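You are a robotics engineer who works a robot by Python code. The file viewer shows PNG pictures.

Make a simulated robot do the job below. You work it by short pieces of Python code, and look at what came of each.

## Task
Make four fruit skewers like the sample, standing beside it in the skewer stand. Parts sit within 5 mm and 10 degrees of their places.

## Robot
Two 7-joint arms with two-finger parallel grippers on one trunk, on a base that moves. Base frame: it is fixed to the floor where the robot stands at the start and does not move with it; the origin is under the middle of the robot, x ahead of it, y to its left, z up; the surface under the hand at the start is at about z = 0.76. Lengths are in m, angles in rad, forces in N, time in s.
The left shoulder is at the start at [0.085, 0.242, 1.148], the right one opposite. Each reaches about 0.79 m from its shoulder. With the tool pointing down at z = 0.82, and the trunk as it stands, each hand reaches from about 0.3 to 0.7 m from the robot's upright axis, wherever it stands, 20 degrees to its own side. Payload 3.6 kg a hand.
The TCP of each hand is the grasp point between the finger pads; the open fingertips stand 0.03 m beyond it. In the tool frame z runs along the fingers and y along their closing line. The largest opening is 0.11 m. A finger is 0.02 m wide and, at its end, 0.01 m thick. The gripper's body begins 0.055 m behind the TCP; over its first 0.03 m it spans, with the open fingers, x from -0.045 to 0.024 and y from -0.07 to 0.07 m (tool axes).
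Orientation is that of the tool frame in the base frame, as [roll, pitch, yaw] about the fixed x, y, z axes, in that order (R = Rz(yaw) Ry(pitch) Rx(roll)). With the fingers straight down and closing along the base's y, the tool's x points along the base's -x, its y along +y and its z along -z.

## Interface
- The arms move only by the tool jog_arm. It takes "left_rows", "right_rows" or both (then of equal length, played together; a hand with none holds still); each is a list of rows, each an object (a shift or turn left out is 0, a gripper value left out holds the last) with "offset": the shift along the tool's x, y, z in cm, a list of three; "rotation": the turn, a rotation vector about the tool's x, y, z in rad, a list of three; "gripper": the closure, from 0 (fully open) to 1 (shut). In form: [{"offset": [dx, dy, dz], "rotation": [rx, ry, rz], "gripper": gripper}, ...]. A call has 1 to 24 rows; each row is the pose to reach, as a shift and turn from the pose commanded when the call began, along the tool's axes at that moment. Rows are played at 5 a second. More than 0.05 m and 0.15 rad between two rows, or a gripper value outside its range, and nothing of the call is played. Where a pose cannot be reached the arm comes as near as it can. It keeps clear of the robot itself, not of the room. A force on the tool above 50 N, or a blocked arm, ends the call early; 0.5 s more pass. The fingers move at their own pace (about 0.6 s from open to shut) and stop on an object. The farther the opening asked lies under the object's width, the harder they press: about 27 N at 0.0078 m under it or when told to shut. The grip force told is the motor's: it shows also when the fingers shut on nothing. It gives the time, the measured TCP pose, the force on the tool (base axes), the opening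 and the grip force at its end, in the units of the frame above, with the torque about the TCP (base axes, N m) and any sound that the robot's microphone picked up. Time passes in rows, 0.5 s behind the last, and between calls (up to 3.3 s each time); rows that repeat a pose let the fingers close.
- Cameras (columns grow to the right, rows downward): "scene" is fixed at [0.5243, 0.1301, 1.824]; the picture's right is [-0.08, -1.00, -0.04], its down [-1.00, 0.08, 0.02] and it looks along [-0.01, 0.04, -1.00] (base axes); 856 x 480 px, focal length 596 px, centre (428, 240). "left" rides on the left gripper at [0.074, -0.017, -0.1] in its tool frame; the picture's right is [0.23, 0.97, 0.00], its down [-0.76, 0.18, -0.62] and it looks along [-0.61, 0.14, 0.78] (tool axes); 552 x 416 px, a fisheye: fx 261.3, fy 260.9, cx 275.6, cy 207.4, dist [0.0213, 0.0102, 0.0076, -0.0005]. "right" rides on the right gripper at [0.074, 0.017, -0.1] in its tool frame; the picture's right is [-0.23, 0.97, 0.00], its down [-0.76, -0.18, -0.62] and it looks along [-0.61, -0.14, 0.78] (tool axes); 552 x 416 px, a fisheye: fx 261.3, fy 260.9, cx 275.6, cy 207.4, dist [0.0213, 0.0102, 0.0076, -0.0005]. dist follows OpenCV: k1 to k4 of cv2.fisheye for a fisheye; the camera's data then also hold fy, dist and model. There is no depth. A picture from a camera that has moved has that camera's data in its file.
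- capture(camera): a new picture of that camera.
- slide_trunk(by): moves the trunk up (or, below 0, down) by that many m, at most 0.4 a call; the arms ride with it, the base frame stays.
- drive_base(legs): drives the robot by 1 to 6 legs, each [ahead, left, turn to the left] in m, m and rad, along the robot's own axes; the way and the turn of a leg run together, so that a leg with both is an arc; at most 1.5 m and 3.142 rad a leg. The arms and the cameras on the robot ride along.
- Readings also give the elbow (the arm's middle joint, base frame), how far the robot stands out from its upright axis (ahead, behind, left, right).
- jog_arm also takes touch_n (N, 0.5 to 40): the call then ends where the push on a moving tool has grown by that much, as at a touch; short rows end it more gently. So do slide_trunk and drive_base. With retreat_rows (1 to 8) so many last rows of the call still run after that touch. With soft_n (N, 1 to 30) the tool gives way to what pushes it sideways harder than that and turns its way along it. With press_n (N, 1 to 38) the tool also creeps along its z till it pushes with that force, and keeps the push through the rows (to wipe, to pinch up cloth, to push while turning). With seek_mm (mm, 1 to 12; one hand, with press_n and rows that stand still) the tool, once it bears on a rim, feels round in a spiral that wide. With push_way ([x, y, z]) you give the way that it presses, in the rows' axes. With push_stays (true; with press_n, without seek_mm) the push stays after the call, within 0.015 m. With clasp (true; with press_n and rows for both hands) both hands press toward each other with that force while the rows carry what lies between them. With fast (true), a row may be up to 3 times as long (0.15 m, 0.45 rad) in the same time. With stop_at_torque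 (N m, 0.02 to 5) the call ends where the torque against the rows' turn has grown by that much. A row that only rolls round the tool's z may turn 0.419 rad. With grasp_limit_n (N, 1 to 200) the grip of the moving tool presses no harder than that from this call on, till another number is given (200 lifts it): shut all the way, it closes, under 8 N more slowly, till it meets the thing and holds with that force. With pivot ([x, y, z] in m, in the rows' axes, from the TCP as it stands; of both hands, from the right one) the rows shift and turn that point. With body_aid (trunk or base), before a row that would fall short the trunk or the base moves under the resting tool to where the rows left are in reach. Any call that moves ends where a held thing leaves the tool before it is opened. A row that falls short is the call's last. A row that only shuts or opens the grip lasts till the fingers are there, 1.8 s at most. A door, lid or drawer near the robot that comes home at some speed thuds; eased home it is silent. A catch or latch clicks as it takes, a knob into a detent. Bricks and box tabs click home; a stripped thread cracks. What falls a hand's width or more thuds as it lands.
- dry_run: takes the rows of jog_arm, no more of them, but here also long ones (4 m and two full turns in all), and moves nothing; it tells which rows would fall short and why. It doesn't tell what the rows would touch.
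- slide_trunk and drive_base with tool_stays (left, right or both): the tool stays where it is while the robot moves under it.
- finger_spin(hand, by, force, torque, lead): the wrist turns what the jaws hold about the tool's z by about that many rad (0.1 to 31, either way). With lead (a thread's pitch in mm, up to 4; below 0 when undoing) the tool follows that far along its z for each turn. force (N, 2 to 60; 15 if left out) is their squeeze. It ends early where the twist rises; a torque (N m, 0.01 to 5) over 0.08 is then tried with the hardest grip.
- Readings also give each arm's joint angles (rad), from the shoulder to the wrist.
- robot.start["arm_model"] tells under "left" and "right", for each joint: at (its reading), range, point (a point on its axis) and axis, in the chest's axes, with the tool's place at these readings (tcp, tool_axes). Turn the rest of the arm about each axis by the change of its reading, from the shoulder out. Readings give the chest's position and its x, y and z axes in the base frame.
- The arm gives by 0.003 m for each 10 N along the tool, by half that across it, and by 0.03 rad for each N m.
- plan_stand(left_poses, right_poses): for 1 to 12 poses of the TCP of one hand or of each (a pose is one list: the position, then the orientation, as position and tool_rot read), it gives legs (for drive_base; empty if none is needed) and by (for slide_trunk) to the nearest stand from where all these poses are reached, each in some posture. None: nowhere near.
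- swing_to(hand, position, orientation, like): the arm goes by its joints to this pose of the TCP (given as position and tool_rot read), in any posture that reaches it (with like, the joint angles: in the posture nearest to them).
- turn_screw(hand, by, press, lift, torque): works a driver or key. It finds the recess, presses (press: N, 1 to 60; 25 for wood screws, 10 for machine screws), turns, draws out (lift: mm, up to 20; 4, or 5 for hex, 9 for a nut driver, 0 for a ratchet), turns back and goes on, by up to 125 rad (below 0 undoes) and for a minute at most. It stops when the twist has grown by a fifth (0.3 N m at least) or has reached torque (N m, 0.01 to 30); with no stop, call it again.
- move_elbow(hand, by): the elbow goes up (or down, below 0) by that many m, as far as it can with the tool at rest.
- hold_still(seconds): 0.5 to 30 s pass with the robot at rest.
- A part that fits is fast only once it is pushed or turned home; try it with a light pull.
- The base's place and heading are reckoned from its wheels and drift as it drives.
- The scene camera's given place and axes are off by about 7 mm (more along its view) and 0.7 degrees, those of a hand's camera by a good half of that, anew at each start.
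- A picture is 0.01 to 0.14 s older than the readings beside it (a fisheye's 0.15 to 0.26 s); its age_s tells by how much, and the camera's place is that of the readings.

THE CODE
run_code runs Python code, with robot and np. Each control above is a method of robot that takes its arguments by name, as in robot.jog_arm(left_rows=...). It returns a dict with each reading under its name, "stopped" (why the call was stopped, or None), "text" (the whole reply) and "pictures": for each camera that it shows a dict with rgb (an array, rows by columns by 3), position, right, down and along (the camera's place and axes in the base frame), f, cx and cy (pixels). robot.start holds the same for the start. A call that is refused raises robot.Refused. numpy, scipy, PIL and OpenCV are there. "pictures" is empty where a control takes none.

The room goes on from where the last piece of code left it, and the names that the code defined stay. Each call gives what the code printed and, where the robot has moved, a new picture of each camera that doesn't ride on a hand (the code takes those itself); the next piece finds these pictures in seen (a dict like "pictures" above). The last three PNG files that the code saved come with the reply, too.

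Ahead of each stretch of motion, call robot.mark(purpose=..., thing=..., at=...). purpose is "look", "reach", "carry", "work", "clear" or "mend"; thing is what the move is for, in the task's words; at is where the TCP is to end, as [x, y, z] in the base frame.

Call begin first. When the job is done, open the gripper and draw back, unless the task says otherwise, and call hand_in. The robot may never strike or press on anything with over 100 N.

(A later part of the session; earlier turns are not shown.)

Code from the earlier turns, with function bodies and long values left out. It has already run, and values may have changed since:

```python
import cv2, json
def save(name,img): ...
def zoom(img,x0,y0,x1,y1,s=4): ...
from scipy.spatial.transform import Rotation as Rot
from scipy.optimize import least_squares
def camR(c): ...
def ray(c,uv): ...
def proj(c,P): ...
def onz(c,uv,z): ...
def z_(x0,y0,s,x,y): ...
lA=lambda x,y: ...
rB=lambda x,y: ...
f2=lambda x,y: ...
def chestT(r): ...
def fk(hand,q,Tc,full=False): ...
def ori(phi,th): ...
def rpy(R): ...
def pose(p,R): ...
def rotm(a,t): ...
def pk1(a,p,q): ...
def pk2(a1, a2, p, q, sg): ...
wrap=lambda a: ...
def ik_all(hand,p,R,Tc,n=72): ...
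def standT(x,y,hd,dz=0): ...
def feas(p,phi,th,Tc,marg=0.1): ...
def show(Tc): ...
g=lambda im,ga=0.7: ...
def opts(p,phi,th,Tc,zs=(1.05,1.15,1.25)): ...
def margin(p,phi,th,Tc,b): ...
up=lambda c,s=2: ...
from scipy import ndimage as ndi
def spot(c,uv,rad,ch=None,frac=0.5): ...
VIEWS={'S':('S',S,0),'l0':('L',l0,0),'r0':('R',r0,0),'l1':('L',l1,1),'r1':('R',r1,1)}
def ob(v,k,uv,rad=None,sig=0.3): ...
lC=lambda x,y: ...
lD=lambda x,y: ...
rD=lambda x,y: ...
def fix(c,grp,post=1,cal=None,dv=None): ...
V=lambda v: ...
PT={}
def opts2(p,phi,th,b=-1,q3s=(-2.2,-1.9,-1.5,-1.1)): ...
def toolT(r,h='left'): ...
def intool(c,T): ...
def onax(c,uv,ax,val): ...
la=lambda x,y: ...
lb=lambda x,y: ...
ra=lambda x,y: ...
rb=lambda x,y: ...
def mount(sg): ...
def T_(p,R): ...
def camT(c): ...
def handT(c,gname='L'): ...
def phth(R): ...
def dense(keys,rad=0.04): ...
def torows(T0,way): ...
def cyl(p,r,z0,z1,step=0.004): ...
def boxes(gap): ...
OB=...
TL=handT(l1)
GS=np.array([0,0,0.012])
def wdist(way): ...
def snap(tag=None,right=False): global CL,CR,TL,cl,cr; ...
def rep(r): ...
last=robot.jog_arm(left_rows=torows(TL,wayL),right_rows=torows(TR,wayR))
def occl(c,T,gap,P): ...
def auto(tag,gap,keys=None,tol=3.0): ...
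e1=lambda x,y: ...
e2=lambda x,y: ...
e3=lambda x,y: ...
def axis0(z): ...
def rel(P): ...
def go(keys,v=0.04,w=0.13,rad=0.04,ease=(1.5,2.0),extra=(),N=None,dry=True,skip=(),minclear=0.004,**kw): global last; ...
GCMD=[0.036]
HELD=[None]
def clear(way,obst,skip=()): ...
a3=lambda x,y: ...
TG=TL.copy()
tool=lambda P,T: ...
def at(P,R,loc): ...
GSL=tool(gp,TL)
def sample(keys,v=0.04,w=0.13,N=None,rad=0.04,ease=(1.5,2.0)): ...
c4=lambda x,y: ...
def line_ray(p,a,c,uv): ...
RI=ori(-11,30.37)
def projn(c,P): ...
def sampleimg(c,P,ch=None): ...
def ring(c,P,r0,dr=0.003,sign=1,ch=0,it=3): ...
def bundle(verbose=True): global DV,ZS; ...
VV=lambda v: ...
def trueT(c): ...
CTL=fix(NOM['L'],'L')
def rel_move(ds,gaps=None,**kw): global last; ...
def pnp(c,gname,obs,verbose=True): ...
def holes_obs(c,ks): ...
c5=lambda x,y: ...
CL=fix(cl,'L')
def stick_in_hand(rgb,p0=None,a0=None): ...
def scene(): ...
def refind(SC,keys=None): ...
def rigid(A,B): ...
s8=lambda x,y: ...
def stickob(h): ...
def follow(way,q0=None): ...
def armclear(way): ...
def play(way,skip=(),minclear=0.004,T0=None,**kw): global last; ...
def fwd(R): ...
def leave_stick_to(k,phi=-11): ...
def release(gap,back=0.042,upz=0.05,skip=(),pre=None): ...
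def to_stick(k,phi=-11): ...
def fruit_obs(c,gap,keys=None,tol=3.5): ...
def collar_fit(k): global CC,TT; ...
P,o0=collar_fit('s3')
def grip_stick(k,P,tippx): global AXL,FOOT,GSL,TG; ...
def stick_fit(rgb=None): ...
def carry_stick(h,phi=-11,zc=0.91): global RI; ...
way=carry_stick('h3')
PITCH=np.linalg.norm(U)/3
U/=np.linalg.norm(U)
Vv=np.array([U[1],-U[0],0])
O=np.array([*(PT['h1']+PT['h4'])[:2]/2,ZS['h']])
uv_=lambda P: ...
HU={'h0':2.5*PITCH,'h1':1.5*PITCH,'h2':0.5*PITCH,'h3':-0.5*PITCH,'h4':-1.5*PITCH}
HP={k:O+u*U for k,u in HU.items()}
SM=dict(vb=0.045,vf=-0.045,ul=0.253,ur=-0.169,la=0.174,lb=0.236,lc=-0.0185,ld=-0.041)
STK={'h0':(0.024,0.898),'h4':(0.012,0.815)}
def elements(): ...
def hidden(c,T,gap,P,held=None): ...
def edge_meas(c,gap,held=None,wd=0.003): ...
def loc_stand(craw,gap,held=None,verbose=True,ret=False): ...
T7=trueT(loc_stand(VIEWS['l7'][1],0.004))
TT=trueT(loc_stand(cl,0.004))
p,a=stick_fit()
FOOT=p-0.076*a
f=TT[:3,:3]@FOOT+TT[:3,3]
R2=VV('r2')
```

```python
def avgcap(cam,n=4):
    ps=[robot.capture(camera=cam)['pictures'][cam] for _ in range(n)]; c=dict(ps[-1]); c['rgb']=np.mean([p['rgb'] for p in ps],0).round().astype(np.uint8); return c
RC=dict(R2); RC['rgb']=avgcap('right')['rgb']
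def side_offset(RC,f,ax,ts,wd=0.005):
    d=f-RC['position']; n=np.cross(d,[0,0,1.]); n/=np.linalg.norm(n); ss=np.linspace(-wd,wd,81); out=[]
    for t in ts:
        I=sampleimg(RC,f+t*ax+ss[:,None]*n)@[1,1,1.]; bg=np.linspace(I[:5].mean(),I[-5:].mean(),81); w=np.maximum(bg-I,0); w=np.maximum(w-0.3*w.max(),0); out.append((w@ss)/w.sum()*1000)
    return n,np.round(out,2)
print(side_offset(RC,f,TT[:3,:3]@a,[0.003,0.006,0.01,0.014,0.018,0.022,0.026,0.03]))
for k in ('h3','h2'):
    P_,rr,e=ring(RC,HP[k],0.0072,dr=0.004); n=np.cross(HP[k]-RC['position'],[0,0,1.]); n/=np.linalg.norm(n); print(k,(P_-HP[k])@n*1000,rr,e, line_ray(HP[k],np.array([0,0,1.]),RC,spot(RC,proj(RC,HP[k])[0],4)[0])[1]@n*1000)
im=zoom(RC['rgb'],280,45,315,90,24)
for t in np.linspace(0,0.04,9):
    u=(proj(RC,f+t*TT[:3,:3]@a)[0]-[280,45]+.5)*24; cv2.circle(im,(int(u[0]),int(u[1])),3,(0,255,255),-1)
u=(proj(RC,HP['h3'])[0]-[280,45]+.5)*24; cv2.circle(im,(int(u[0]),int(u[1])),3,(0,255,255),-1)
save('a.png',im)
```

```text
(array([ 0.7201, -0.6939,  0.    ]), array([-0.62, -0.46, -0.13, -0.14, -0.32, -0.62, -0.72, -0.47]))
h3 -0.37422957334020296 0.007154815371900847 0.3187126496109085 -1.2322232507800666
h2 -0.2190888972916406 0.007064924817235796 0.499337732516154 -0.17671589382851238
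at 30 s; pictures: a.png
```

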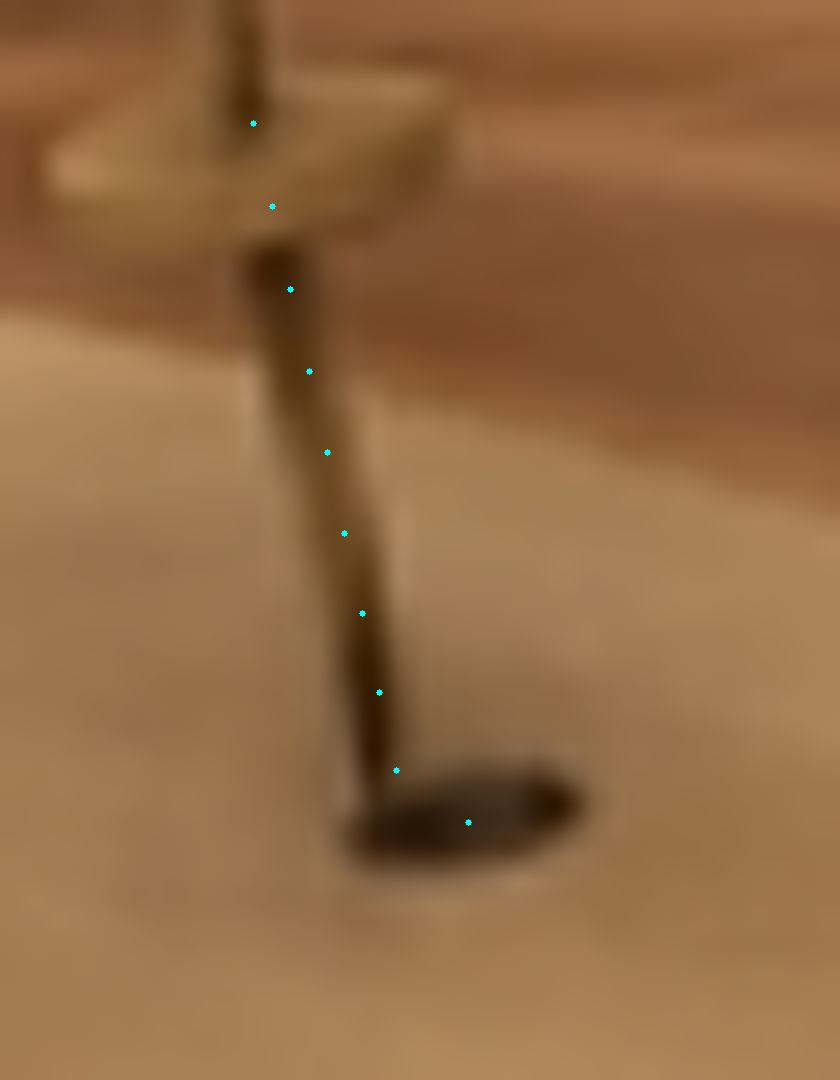

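```python
def insert(h,T,dxy=None):
    f=T[:3,:3]@FOOT+T[:3,3]; d=(HP[h]-f)[:2] if dxy is None else np.array(dxy); print('shift',d*1000,'foot z',f[2])
    zs=[z for z in (0.7965,0.794,0.791,0.786,0.781,0.777,0.774,0.772,0.7705) if z<f[2]-0.001]
    rel_move([(d[0],d[1],min(0,0.798-f[2]))]+[(d[0],d[1],z-f[2]) for z in zs],touch_n=5)
    global TT
    TT=trueT(loc_stand(cl,0.004)); p,a=stick_fit(); print('foot now',TT[:3,:3]@(p-0.076*a)+TT[:3,3]-HP[h])
insert('h3',TT,(0.0032,-0.0018))
```

```text
shift [ 3.2 -1.8] foot z 0.7988006760919102
t 32.6 stop: None | pos [0.5268, -0.063, 0.8585] F [-0.8, -0.3, 0.0] M [-0.01, 0.05, 0.01] gap 0.0031 grip 27.7 
 q [1.307, 0.281, -1.391, 1.592, 1.311, -2.065, -0.799] elbow [0.4943, 0.2374, 1.024] chest [0.0773, 0.1691, 1.1504]
  >> left joints allow a turn about the tool's z of: [2.269, -4.538]
 moved [  3.   -3.5 -28.7]
 loc [-2.5  0.2 -3.2 -0.6  3.8  2. ] h1:20 0.04 h2:20 0.12 la:1 -1.64 ur:14 -0.05 vb:73 -0.01 vf:19 0.01 mad 0.08
 stick fit n 24 sd 0.078 angle 30.36 foot n 3.72
foot now [ 0.0009  0.0001 -0.0203]
at 33 s; pictures: scene
```

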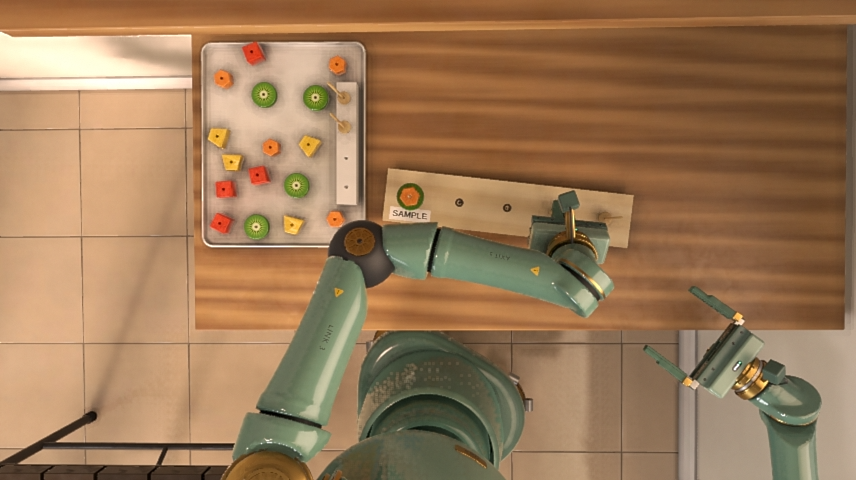

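```python
old=cl
for i in range(2):
    snap(); print(cl['age_s'],TL[:3,3],np.abs(cl['rgb'].astype(int)-old['rgb']).mean())
    TT=trueT(loc_stand(cl,0.004)); p,a=stick_fit(); print('foot now',TT[:3,:3]@(p-0.076*a)+TT[:3,3]-HP['h3'],TT[:3,3])
RC['rgb']=avgcap('right')['rgb']; save('a.png',zoom(RC['rgb'],270,45,360,110,12)); save('l.png',up(cl))
SC=scene()
for k in ('h1','h2'): print(k,(ring(SC,HP[k],0.0072,dr=0.004)[0]-ring(V('S'),HP[k],0.0072,dr=0.004)[0])*1000)
```

```text
0.192 [ 0.5246 -0.0649  0.8573] 5.599007687662579
 loc [-2.4  0.2 -3.2 -0.6  3.8  2. ] h1:20 0.05 h2:20 0.09 la:1 -1.68 ur:14 -0.06 vb:73 -0.01 vf:19 0.00 mad 0.08
 stick fit n 24 sd 0.075 angle 30.33 foot n 3.77
foot now [ 0.001   0.0001 -0.0203] [ 0.5248 -0.0626  0.8603]
0.192 [ 0.5246 -0.0649  0.8573] 9.199739873652916
 loc [-2.4  0.2 -3.2 -0.8  3.5  2. ] h1:20 0.05 h2:20 0.11 ur:14 -0.07 vb:73 0.00 vf:19 0.04 mad 0.08
 stick fit n 24 sd 0.061 angle 30.41 foot n 3.60
foot now [ 0.0008  0.0001 -0.0203] [ 0.5248 -0.0626  0.8603]
h1 [0.0718 0.066  0.    ]
h2 [ 0.0999 -0.0562  0.    ]
at 33 s; pictures: a.png, l.png
```

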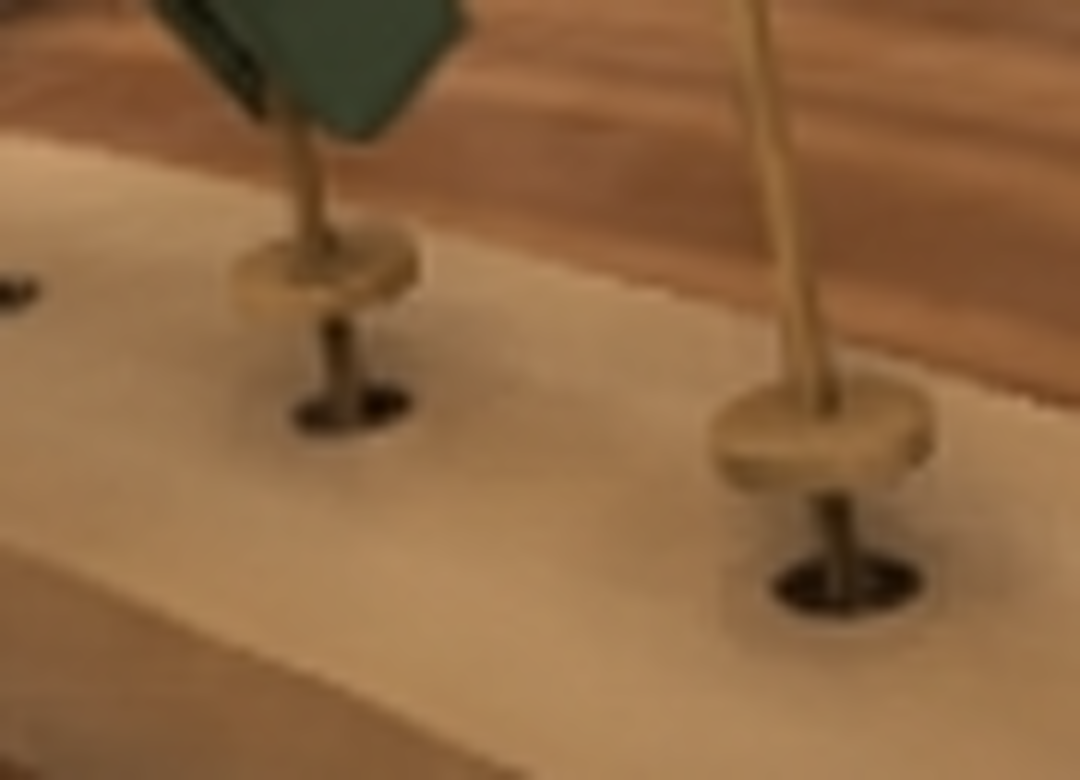

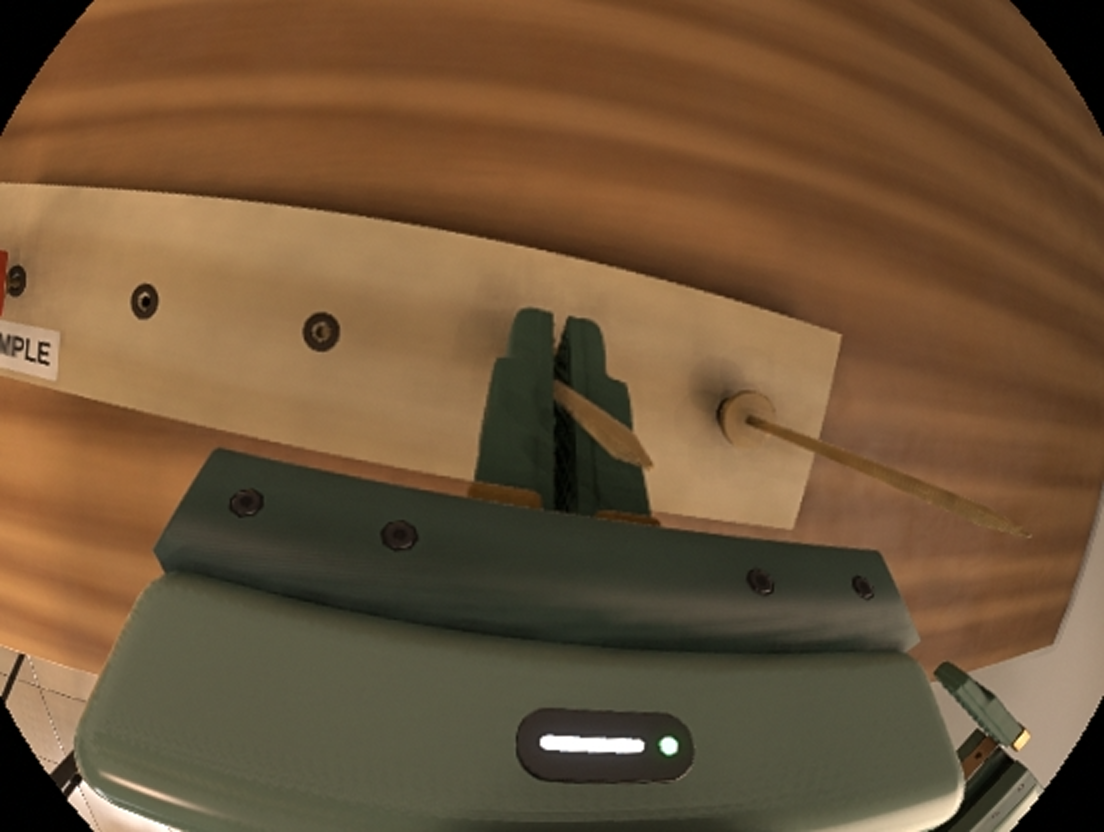

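```python
zz=lambda x,y:z_(270,45,12,x,y); up_=np.array([0,0,1.])
for k,c_,r_ in (('h3',(323,263),(351,410)),('h4',(823,420),(846,585))):
    print(k,line_ray(HP[k],up_,RC,zz(*c_))[2]-line_ray(HP[k],up_,RC,zz(*r_))[2])
print('before',line_ray(f,up_,RC,z_(280,45,24,250,135))[0][2]-line_ray(HP['h3'],up_,RC,zz(351,410))[0][2])
```

```text
h3 0.01867902572570346
h4 0.017872615601705884
before 0.043712022058796096
at 33 s; pictures: none, as the robot has not moved
```

```python
import re
_src_sd=np.array([.0012]*3+[.0025]*3)
def pnp(c,gname,obs,verbose=True):
    P=np.array([o[0] for o in obs]);uv=np.array([o[1] for o in obs])
    s=least_squares(lambda d:np.r_[((proj(fix(c,gname,1,None,d),P)-uv)/0.25).ravel(),d/_src_sd],np.zeros(6),x_scale=0.001,loss='soft_l1',f_scale=2)
    if verbose: print(' pnp',np.round(s.x*1000,1),'res',np.round(np.linalg.norm(s.fun[:-6].reshape(-1,2),axis=1)*0.25,2))
    return fix(c,gname,1,None,s.x)
def after_stick(h):
    global TL
    stickob(h); STK[h]=(0.012,0.815); HELD[0]=None; TL=TT
    way,e=release(0.028); robot.mark(purpose='clear',thing='skewer stick',at=e.tolist()); play(way,minclear=0.002)
    VIEWS['rel'+h]=('L',cl,1); save('b.png',up(cl)); TL=trueT(loc_stand(cl,0.028)); print('true - aim',(TL[:3,3]-e)*1000)
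after_stick('h3')
way,pg=to_stick('s2')
robot.mark(purpose='reach',thing='skewer stick',at=pg.tolist()); play(way,minclear=0.012)
P,o0=collar_fit('s2'); print('true - aim',(TT[:3,3]-way[-1][0])*1000)
```

```text
6 rows; clear [(3.8, 'sth3', 'rail', 0), (21.1, 'sth4', 'rail', 0), (165.6, 'sample', 'rail', 0)] wrist [0.425 0.46 ] arm clear 0.052, joint margin 0.54 (j6), min|q6| 2.07, end q [ 1.39  0.27 -1.39  1.77  1.58 -2.33 -0.52]
t 34.4 stop: None | pos [0.4845, -0.0546, 0.9076] F [-1.5, 0.3, 0.1] M [0.0, 0.01, -0.01] gap 0.0276 grip 0.1 
 q [1.396, 0.272, -1.403, 1.766, 1.569, -2.313, -0.525] elbow [0.5035, 0.2306, 1.0448] chest [0.0773, 0.1691, 1.1505]
  >> left joints allow a turn about the tool's z of: [2.443, -3.491]
 off [ 0.7 -1.7 -4.2] ori [-11.4   30.4   -0.05]
 loc [-0.7 -2.9  0.  -0.7  1.6 -0.2] h1:20 0.02 h2:20 0.06 la:2 2.35 ul:4 -1.19 ur:15 -0.01 vb:73 0.03 vf:59 0.05 mad 0.12
true - aim [ 3.4674 -1.2325 -4.7389]
13 rows; clear [(11.2, 'sth3', 'finger', 0), (16.7, 's2', 'finger', 10), (42.1, 'sample', 'finger', 5)] wrist [0.332 0.422] arm clear 0.080, joint margin 0.34 (j4), min|q6| 1.50, end q [ 0.89  1.39 -0.85  2.04  1.35 -1.5  -1.59]
Traceback (most recent call last):
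  File "code44", line 16, in <module>
    robot.mark(purpose='reach',thing='skewer stick',at=pg.tolist()); play(way,minclear=0.012)
                                                                     ~~~~^^^^^^^^^^^^^^^^^^^^
  File "code33", line 35, in play
    assert cz[0][0]>=minclear*1000 and ac[1]>0.02,'too close'
           ^^^^^^^^^^^^^^^^^^^^^^^^^^^^^^^^^^^^^^
AssertionError: too close
at 34 s; pictures: scene, b.png
```

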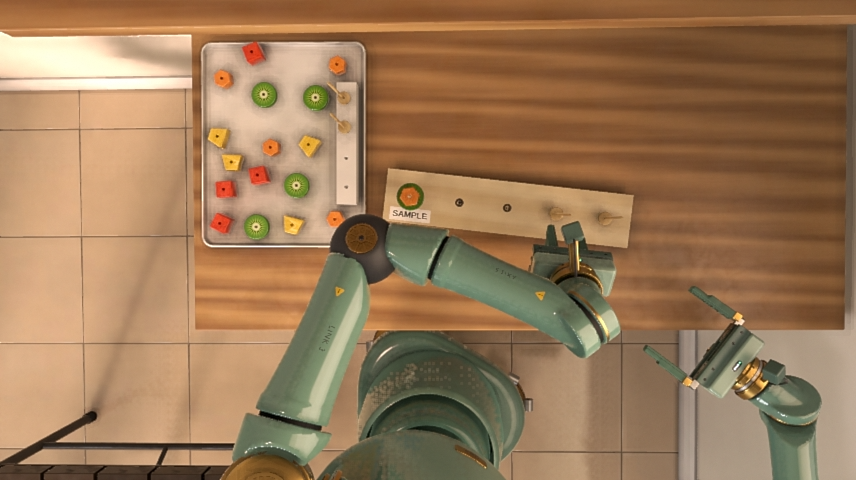

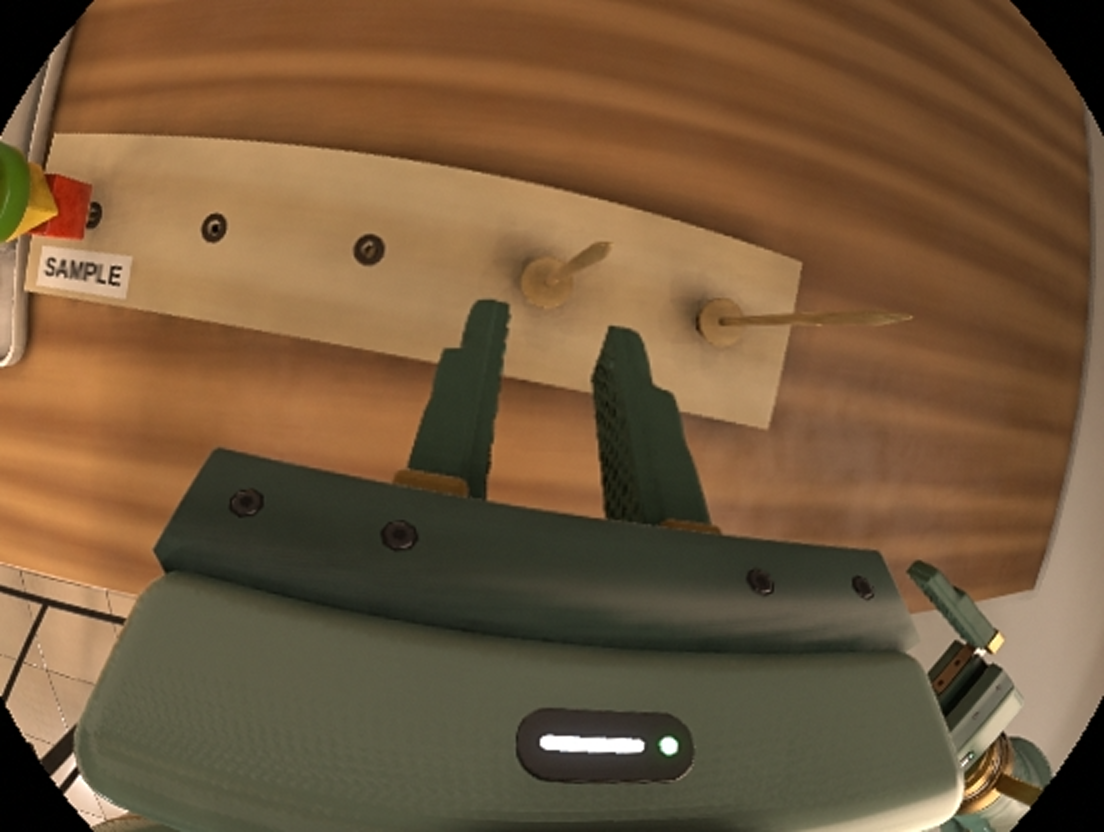

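```python
way,pg=to_stick('s2')
robot.mark(purpose='reach',thing='skewer stick',at=pg.tolist()); play(way,minclear=0.008)
P,o0=collar_fit('s2'); print('true - aim',(TT[:3,3]-way[-1][0])*1000)
```

```text
13 rows; clear [(11.2, 'sth3', 'finger', 0), (16.7, 's2', 'finger', 10), (42.1, 'sample', 'finger', 5)] wrist [0.332 0.422] arm clear 0.080, joint margin 0.34 (j4), min|q6| 1.50, end q [ 0.89  1.39 -0.85  2.04  1.35 -1.5  -1.59]
t 37.6 stop: None | pos [0.6788, 0.2842, 0.9189] F [0.4, -0.3, 0.0] M [0.02, 0.03, 0.01] gap 0.0358 grip 0.0 
 q [1.011, 1.419, -0.979, 2.059, 1.361, -1.478, -1.564] elbow [0.462, 0.5635, 1.1098] chest [0.077, 0.169, 1.1507]
  >> left joints allow a turn about the tool's z of: [1.396, -4.538]
 off [-5.5  1.8  3.3] ori [-10.8   30.16   0.1 ]
 pnp [ 0.6  0.  -0.5  0.2  1.4 -0.9] res [0.07 0.07 0.04 0.04 0.09 0.16 0.18 0.11]
collar [0.7057 0.2783 0.806 ] 0.01092776600902001 0.19913265073806008 [0.7058 0.2785 0.806 ]
tip px in zoom [718.9179 410.6404]
true - aim [-5.4301  1.1187  3.9498]
at 38 s; pictures: scene, a.png
```

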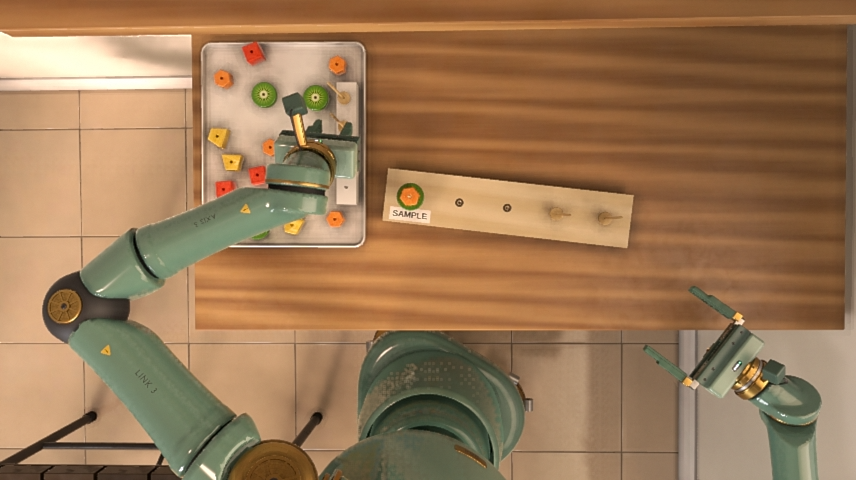

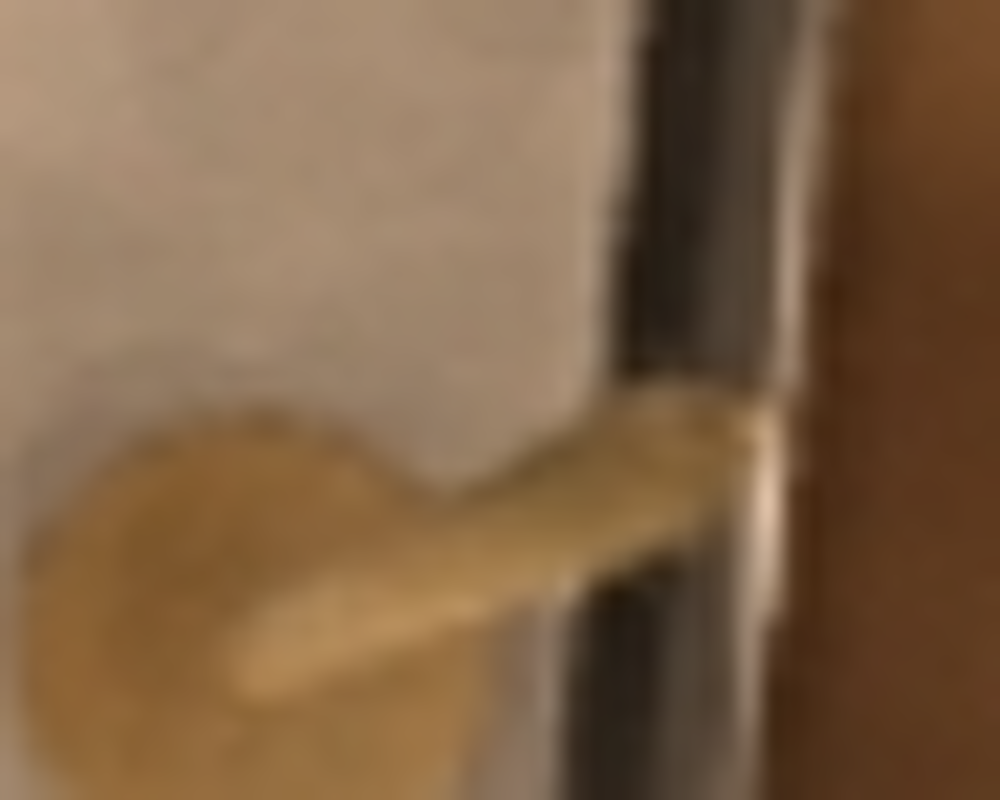

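```python
VIEWS['ins3']=('L',old,1); Tcc=chestT(last)
for v,gp_,q,pos in [('l4',.004,[1.417,0.117,-1.381,1.473,1.457,-2.171,-0.719],[0.4993,-0.11,0.9061]),('l5',.004,[1.405,0.005,-1.388,1.251,1.335,-2.032,-0.862],[0.5048,-0.1442,0.8874]),('l7',.004,[1.368,-0.007,-1.412,1.201,1.265,-1.951,-0.904],[0.5059,-0.1448,0.8608]),
  ('l8',.028,[1.417,-0.009,-1.382,1.393,1.475,-2.234,-0.651],[0.4641,-0.1381,0.9099]),('l9',.004,[1.351,0.29,-1.372,1.646,1.405,-2.152,-0.742],[0.5238,-0.0608,0.8866]),('ins3',.004,[1.307,0.281,-1.391,1.592,1.311,-2.065,-0.799],[0.5268,-0.063,0.8585]),('relh3',.028,[1.396,0.272,-1.403,1.766,1.569,-2.313,-0.525],[0.4845,-0.0546,0.9076])]:
    Tv=trueT(loc_stand(VIEWS[v][1],gp_,verbose=False)); Tk=fk('left',q,Tcc); Tr=handT(VIEWS[v][1])
    print(v,Tv[:3,3],'fk-vis',np.round((Tk[:3,3]-Tv[:3,3])*1000,1),'tcp-vis',np.round((pos-Tv[:3,3])*1000,1),'cam-vis',np.round((Tr[:3,3]-Tv[:3,3])*1000,1),VIEWS[v][1]['age_s'])
```

```text
l4 [ 0.4966 -0.111   0.9069] fk-vis [ 1.   0.5 -1.6] tcp-vis [ 2.7  1.  -0.8] cam-vis [-0.4 -0.6 -2.1] 0.177
l5 [ 0.5038 -0.1436  0.8865] fk-vis [ 0.5  0.3 -0.8] tcp-vis [ 1.  -0.6  0.9] cam-vis [-0.1 -0.1 -0.3] 0.177
l7 [ 0.5055 -0.1445  0.86  ] fk-vis [ 0.3  0.2 -1. ] tcp-vis [ 0.4 -0.3  0.8] cam-vis [ 0.  -0.2 -0.8] 0.174
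l8 [ 0.4631 -0.1367  0.9091] fk-vis [-0.6 -0.  -0.1] tcp-vis [ 1.  -1.4  0.8] cam-vis [-0.3  0.4  0.1] 0.173
l9 [ 0.5212 -0.0613  0.8851] fk-vis [0.7 0.5 1.4] tcp-vis [2.6 0.5 1.5] cam-vis [ 0.3 -0.1  0.9] 0.193
ins3 [ 0.5248 -0.0626  0.8603] fk-vis [ 1.   0.2 -2.2] tcp-vis [ 2.  -0.4 -1.8] cam-vis [-0.2 -2.3 -3. ] 0.192
relh3 [ 0.4872 -0.0552  0.9056] fk-vis [-3.3  0.6  2. ] tcp-vis [-2.7  0.6  2. ] cam-vis [-2.8 -0.5  0.5] 0.192
at 38 s; pictures: none, as the robot has not moved
```

```python
TT0=TT.copy(); print(fk('left',last['left_joint angles'],chestT(last))[:3,3]-TT0[:3,3])
last=robot.hold_still(seconds=0.5); rep(last); snap()
P,o0=collar_fit('s2'); print((TT[:3,3]-TT0[:3,3])*1000, (fk('left',last['left_joint angles'],chestT(last))[:3,3]-TT[:3,3])*1000)
```

```text
[0.0011 0.0003 0.0005]
t 38.1 stop: None | pos [0.6786, 0.2839, 0.9189] F [0.3, 0.2, -1.3] M [0.0, -0.02, 0.01] gap 0.0358 grip 0.1 
 q [1.011, 1.419, -0.979, 2.059, 1.363, -1.478, -1.564] elbow [0.462, 0.5635, 1.1098] chest [0.077, 0.169, 1.1507]
 pnp [ 0.7  0.4 -0.2 -0.1  1.8 -1. ] res [0.14 0.05 0.06 0.09 0.13 0.12 0.23 0.08]
collar [0.7055 0.2783 0.806 ] 0.010974625359909562 0.15915950212104252 [0.7058 0.2785 0.806 ]
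tip px in zoom [716.4537 421.508 ]
[-0.6188 -0.5786 -0.2856] [1.4422 0.767  0.673 ]
at 38 s; pictures: scene, a.png
```

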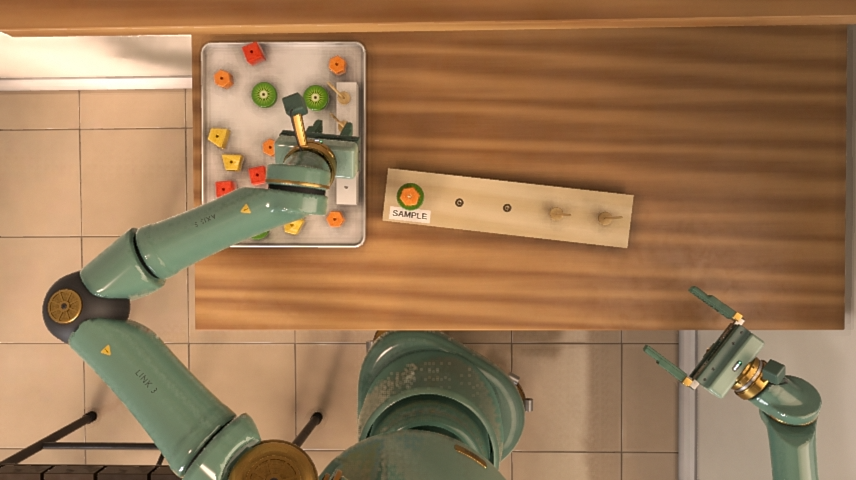

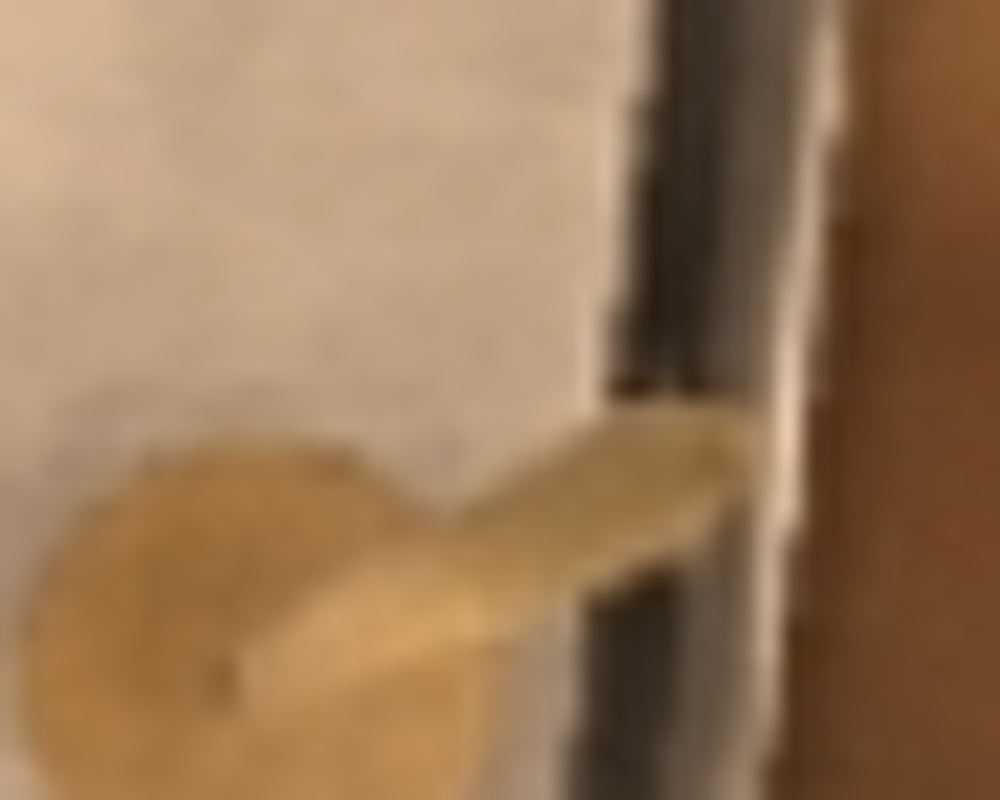

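```python
def soften(way):
    "split the last step so that the hand is at rest for the picture"
    (p0,R0,g0),(p1,R1,g1)=way[-2],way[-1]; d=np.linalg.norm(p1-p0); k=1-min(0.2,0.0005/max(d,1e-6))
    return way[:-1]+[(p0+k*(p1-p0),R1,g1),way[-1]]
def refT():
    Tk=fk('left',last['left_joint angles'],chestT(last)); Ts=[Tk,toolT(last),handT(cl)]
    return T_(np.mean([T[:3,3] for T in Ts],0)-[0.0008,0,0],Rot.from_matrix([T[:3,:3] for T in Ts]).mean().as_matrix())
grip_stick('s2',P,z_(*o0,20,765,432))
way=soften(carry_stick('h2'))
robot.mark(purpose='carry',thing='skewer stick',at=at([*PT['h2'][:2],0.773],RI,FOOT).tolist())
play(way,T0=TG,minclear=0.015)
def over_hole(h):
    global TT,FOOT
    TT=trueT(loc_stand(cl,0.004)); p,a=stick_fit(); FOOT=p-0.076*a; f=TT[:3,:3]@FOOT+TT[:3,3]; print('foot',f,(HP[h]-f)*1000,TT[:3,:3]@a,'ref-vis',(refT()[:3,3]-TT[:3,3])*1000)
    RC['rgb']=avgcap('right')['rgb']; print(side_offset(RC,f,TT[:3,:3]@a,[0.003,0.006,0.01,0.014,0.018,0.022,0.026,0.03]))
    u=proj(RC,f)[0].astype(int); save('a.png',zoom(RC['rgb'],u[0]-30,u[1]-40,u[0]+30,u[1]+15,16)); save('l.png',up(cl))
over_hole('h2')
```

```text
tip [0.7052 0.2779 0.9305] lean [-0.003  -0.0032  1.    ]
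7 rows; clear [(30.5, 's1', 'finger', 5), (55.7, 'sample', 'rail', 5), (55.9, 'y3', 'finger', 4)] wrist [0.363 0.398] arm clear 0.081, joint margin 0.47 (j4), min|q6| 1.32, end q [ 0.93  1.31 -1.03  1.9   1.19 -1.32 -1.62]
t 40.0 stop: None | pos [0.7026, 0.2798, 0.8557] F [-0.7, -1.2, 0.5] M [-0.08, 0.0, -0.02] gap 0.0025 grip 26.6 
 q [0.923, 1.314, -1.023, 1.89, 1.189, -1.321, -1.634] elbow [0.4727, 0.5446, 1.0803] chest [0.077, 0.1688, 1.1507]
  >> left joints allow a turn about the tool's z of: [1.396, -4.712]
 off [ 1.4  0.5 -0.5] ori [-10.87  30.27  -0.09]
 pnp [ 0.4  0.1 -0.2 -0.1  0.6 -1.4] res [0.14 0.1  0.05 0.21 0.03 0.06 0.15 0.29]
 stick fit n 24 sd 0.028 angle 30.32 foot n 4.11
foot in world [0.7052 0.2789 0.7688] expected [0.7056 0.2785 0.769 ] axis [ 0.0007 -0.0012  1.    ]
18 rows; clear [(22.4, 'sth3', 'rail', 17), (26.9, 's1', 'finger', 4), (27.5, 's1', 'held', 0)] wrist [0.348 0.397] arm clear 0.054, joint margin 0.40 (j4), min|q6| 1.33, end q [ 1.25  0.53 -1.29  1.91  1.42 -2.22 -0.73]
t 43.8 stop: None | pos [0.5424, 0.0172, 0.8868] F [-0.8, 0.1, -0.4] M [0.0, 0.0, 0.01] gap 0.0026 grip 27.1 
 q [1.257, 0.531, -1.292, 1.902, 1.422, -2.215, -0.74] elbow [0.5183, 0.3111, 1.0218] chest [0.0767, 0.1686, 1.1519]
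  >> left joints allow a turn about the tool's z of: [2.269, -4.712]
 off [ 1.4  0.8 -0.4] ori [-11.18  30.24  -0.28]
 loc [ 0.8  0.7 -1.4  0.6  0.7  0.4] h1:20 0.01 h4:1 -0.17 ul:2 -2.13 ur:11 -0.04 vb:83 0.00 vf:10 0.05 mad 0.10
 stick fit n 24 sd 0.024 angle 30.35 foot n 4.07
foot [0.5455 0.0166 0.8014] [-0.9797 -0.4665 -7.1464] [ 0.0003 -0.0044  1.    ] ref-vis [ 0.3249  0.4214 -1.0825]
(array([ 0.7822, -0.623 ,  0.    ]), array([ 0.25,  0.57,  0.56,  0.3 ,  0.03, -0.01,  0.36,  1.17]))
at 44 s; pictures: scene, a.png, l.png
```

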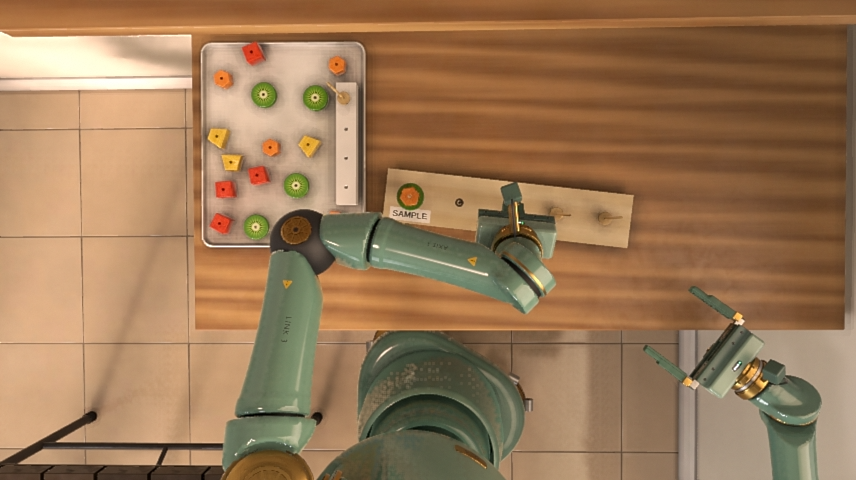

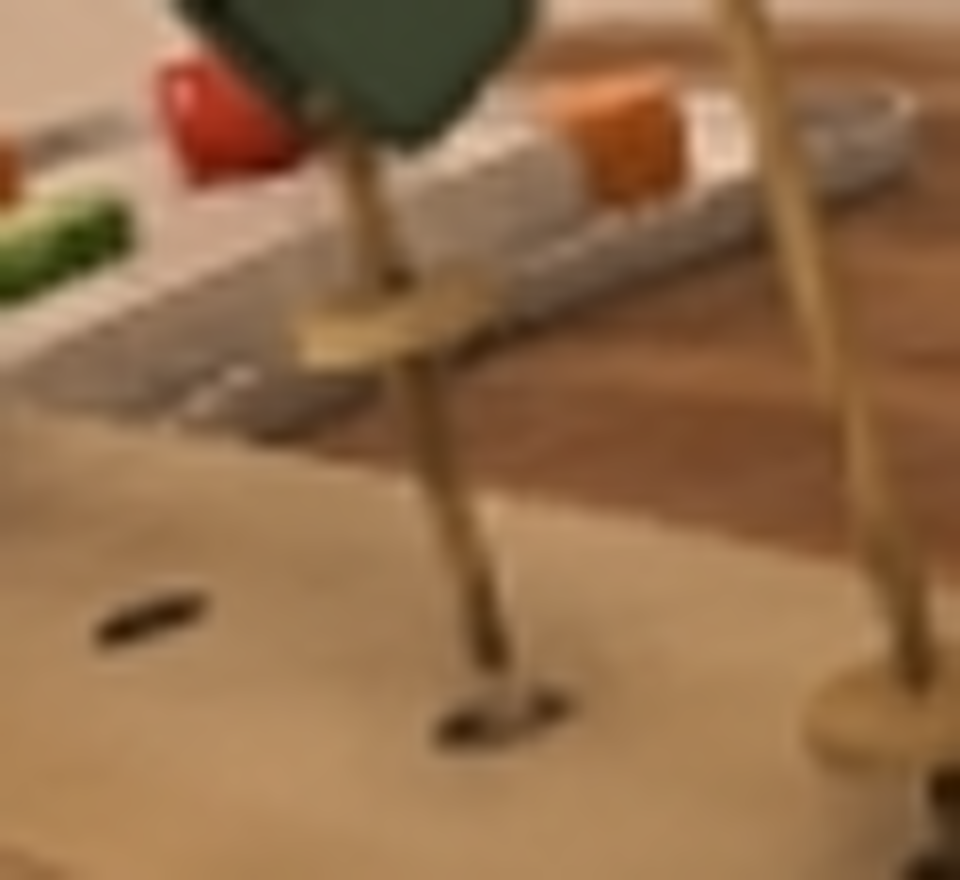

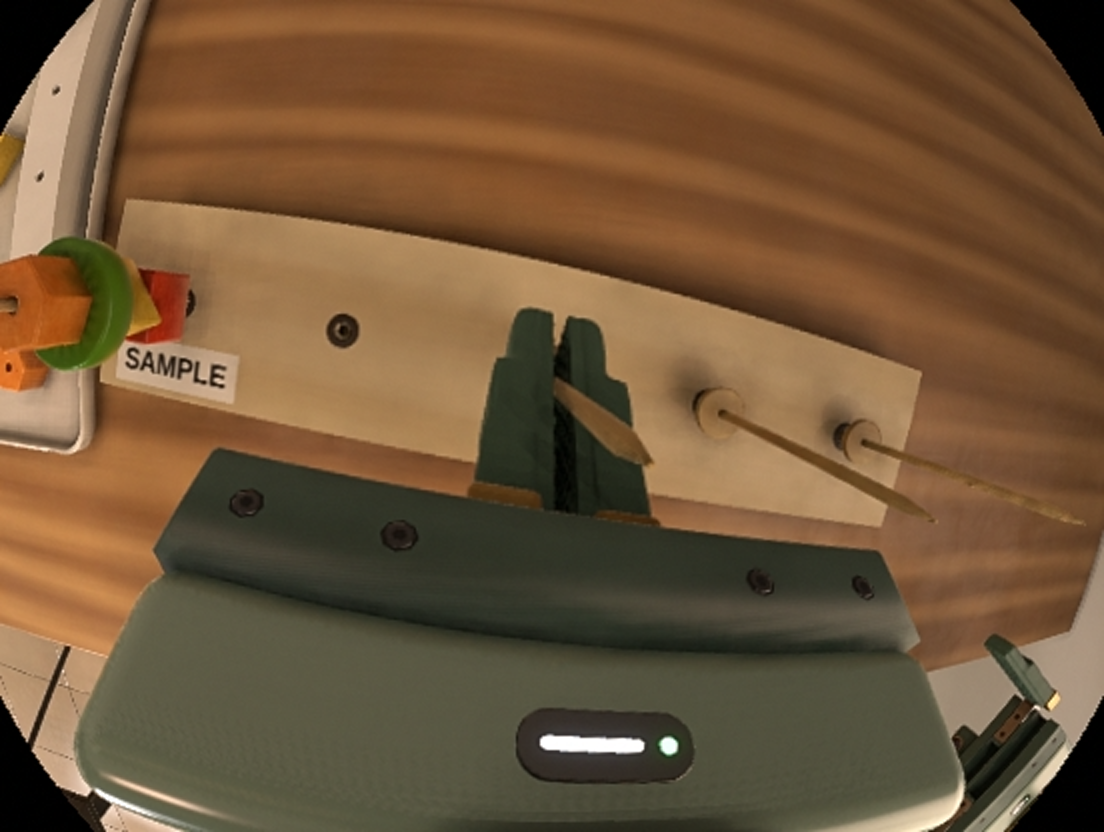

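```python
insert('h2',TT,(-0.0011,-0.0004))
```

```text
shift [-1.1 -0.4] foot z 0.8014495467965906
t 46.3 stop: stopped in row 10 (left hand): the force on the tool changed by as much as was asked; the commanded pose now lies on the row's line, as far along as the tool got | pos [0.5401, 0.0177, 0.8593] F [0.5, -2.0, 0.8] M [-0.08, 0.0, -0.02] gap 0.0026 grip 27.3 
 q [1.204, 0.525, -1.312, 1.874, 1.316, -2.133, -0.784] elbow [0.5109, 0.3189, 1.0064] chest [0.0765, 0.1687, 1.1519]
  >> left joints allow a turn about the tool's z of: [2.269, -4.712]
  >> stopped in row 10 (left hand): the force on the tool changed by as much as was asked; the commanded pose now lies on the row's line, as far along as the tool got
 moved [ -1.4  -1.  -28.2]
 loc [ 0.2  0.7 -1.   0.3 -2.5  0.5] h1:20 0.11 la:1 -1.72 ul:3 -1.83 ur:11 -0.09 vb:83 0.01 vf:13 0.06 mad 0.10
 stick fit n 24 sd 0.015 angle 30.28 foot n 4.22
foot now [-0.0003  0.0004 -0.0215]
at 46 s; pictures: scene
```

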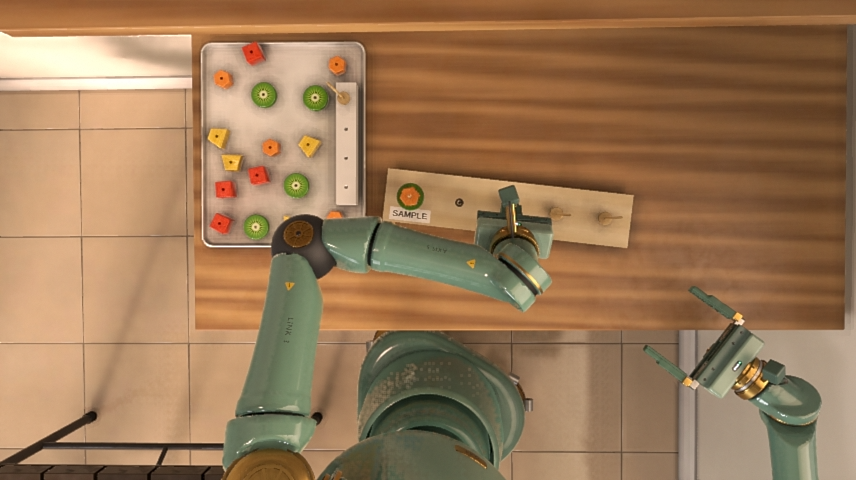

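```python
def after_stick(h):
    global TL
    stickob(h); STK[h]=(0.012,0.815); HELD[0]=None; TL=TT
    way,e=release(0.028,back=0.045); robot.mark(purpose='clear',thing='skewer stick',at=e.tolist()); play(way,minclear=0.002)
    VIEWS['rel'+h]=('L',cl,1); save('b.png',up(cl)); Tv=trueT(loc_stand(cl,0.028)); TL=refT(); print('vis - aim',(Tv[:3,3]-e)*1000,'ref - aim',(TL[:3,3]-e)*1000)
after_stick('h2')
way,pg=to_stick('s1'); way=soften(way)
robot.mark(purpose='reach',thing='skewer stick',at=pg.tolist()); play(way,minclear=0.008)
P,o0=collar_fit('s1'); print('true - aim',(TT[:3,3]-way[-1][0])*1000); save('l.png',up(cl))
```

```text
6 rows; clear [(5.5, 'sth2', 'rail', 0), (20.2, 'sth3', 'rail', 0), (89.9, 'sample', 'rail', 0)] wrist [0.361 0.403] arm clear 0.045, joint margin 0.45 (j6), min|q6| 2.14, end q [ 1.32  0.51 -1.35  2.05  1.63 -2.42 -0.45]
t 48.2 stop: None | pos [0.4952, 0.026, 0.907] F [0.8, 0.3, 0.7] M [0.02, 0.01, 0.0] gap 0.0277 grip 0.0 
 q [1.326, 0.511, -1.363, 2.059, 1.625, -2.403, -0.447] elbow [0.523, 0.304, 1.0338] chest [0.0767, 0.1686, 1.1519]
  >> left joints allow a turn about the tool's z of: [2.618, -3.316]
 off [-2.3  0.5 -2.9] ori [-11.3   30.33  -0.17]
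 loc [ 0.7 -1.8 -1.3  0.4  2.  -1. ] h1:20 0.07 h4:9 -0.08 ul:4 -1.36 ur:12 -0.19 vb:64 0.04 vf:60 0.04 mad 0.14
vis - aim [-0.304  -0.3617 -1.8423] ref - aim [-2.2273  0.2518 -1.9767]
13 rows; clear [(13.3, 's1', 'finger', 9), (18.7, 'sth2', 'finger', 1), (32.3, 'sample', 'finger', 4)] wrist [0.319 0.414] arm clear 0.082, joint margin 0.29 (j4), min|q6| 1.53, end q [ 0.87  1.26 -0.72  1.82  1.36 -1.53 -1.76]
t 51.0 stop: None | pos [0.7325, 0.2802, 0.9147] F [0.4, 0.4, -0.5] M [-0.02, 0.0, 0.02] gap 0.0359 grip 0.1 
 q [0.969, 1.286, -0.853, 1.827, 1.368, -1.497, -1.74] elbow [0.4781, 0.539, 1.0832] chest [0.0771, 0.1685, 1.151]
  >> left joints allow a turn about the tool's z of: [1.222, -4.712]
 off [ 0.2  0.4 -0.2] ori [-10.72  30.35  -0.31]
 pnp [-0.9  0.2 -0.6  0.6 -0.5 -1.8] res [0.21 0.1  0.07 0.28 0.09 0.32]
collar [0.7545 0.2748 0.806 ] 0.010938588992974395 0.16305692133382083 [0.7547 0.2746 0.806 ]
tip px in zoom [721.4831 417.6757]
true - aim [0.216  1.409  0.2801]
at 51 s; pictures: scene, b.png, a.png, l.png
```

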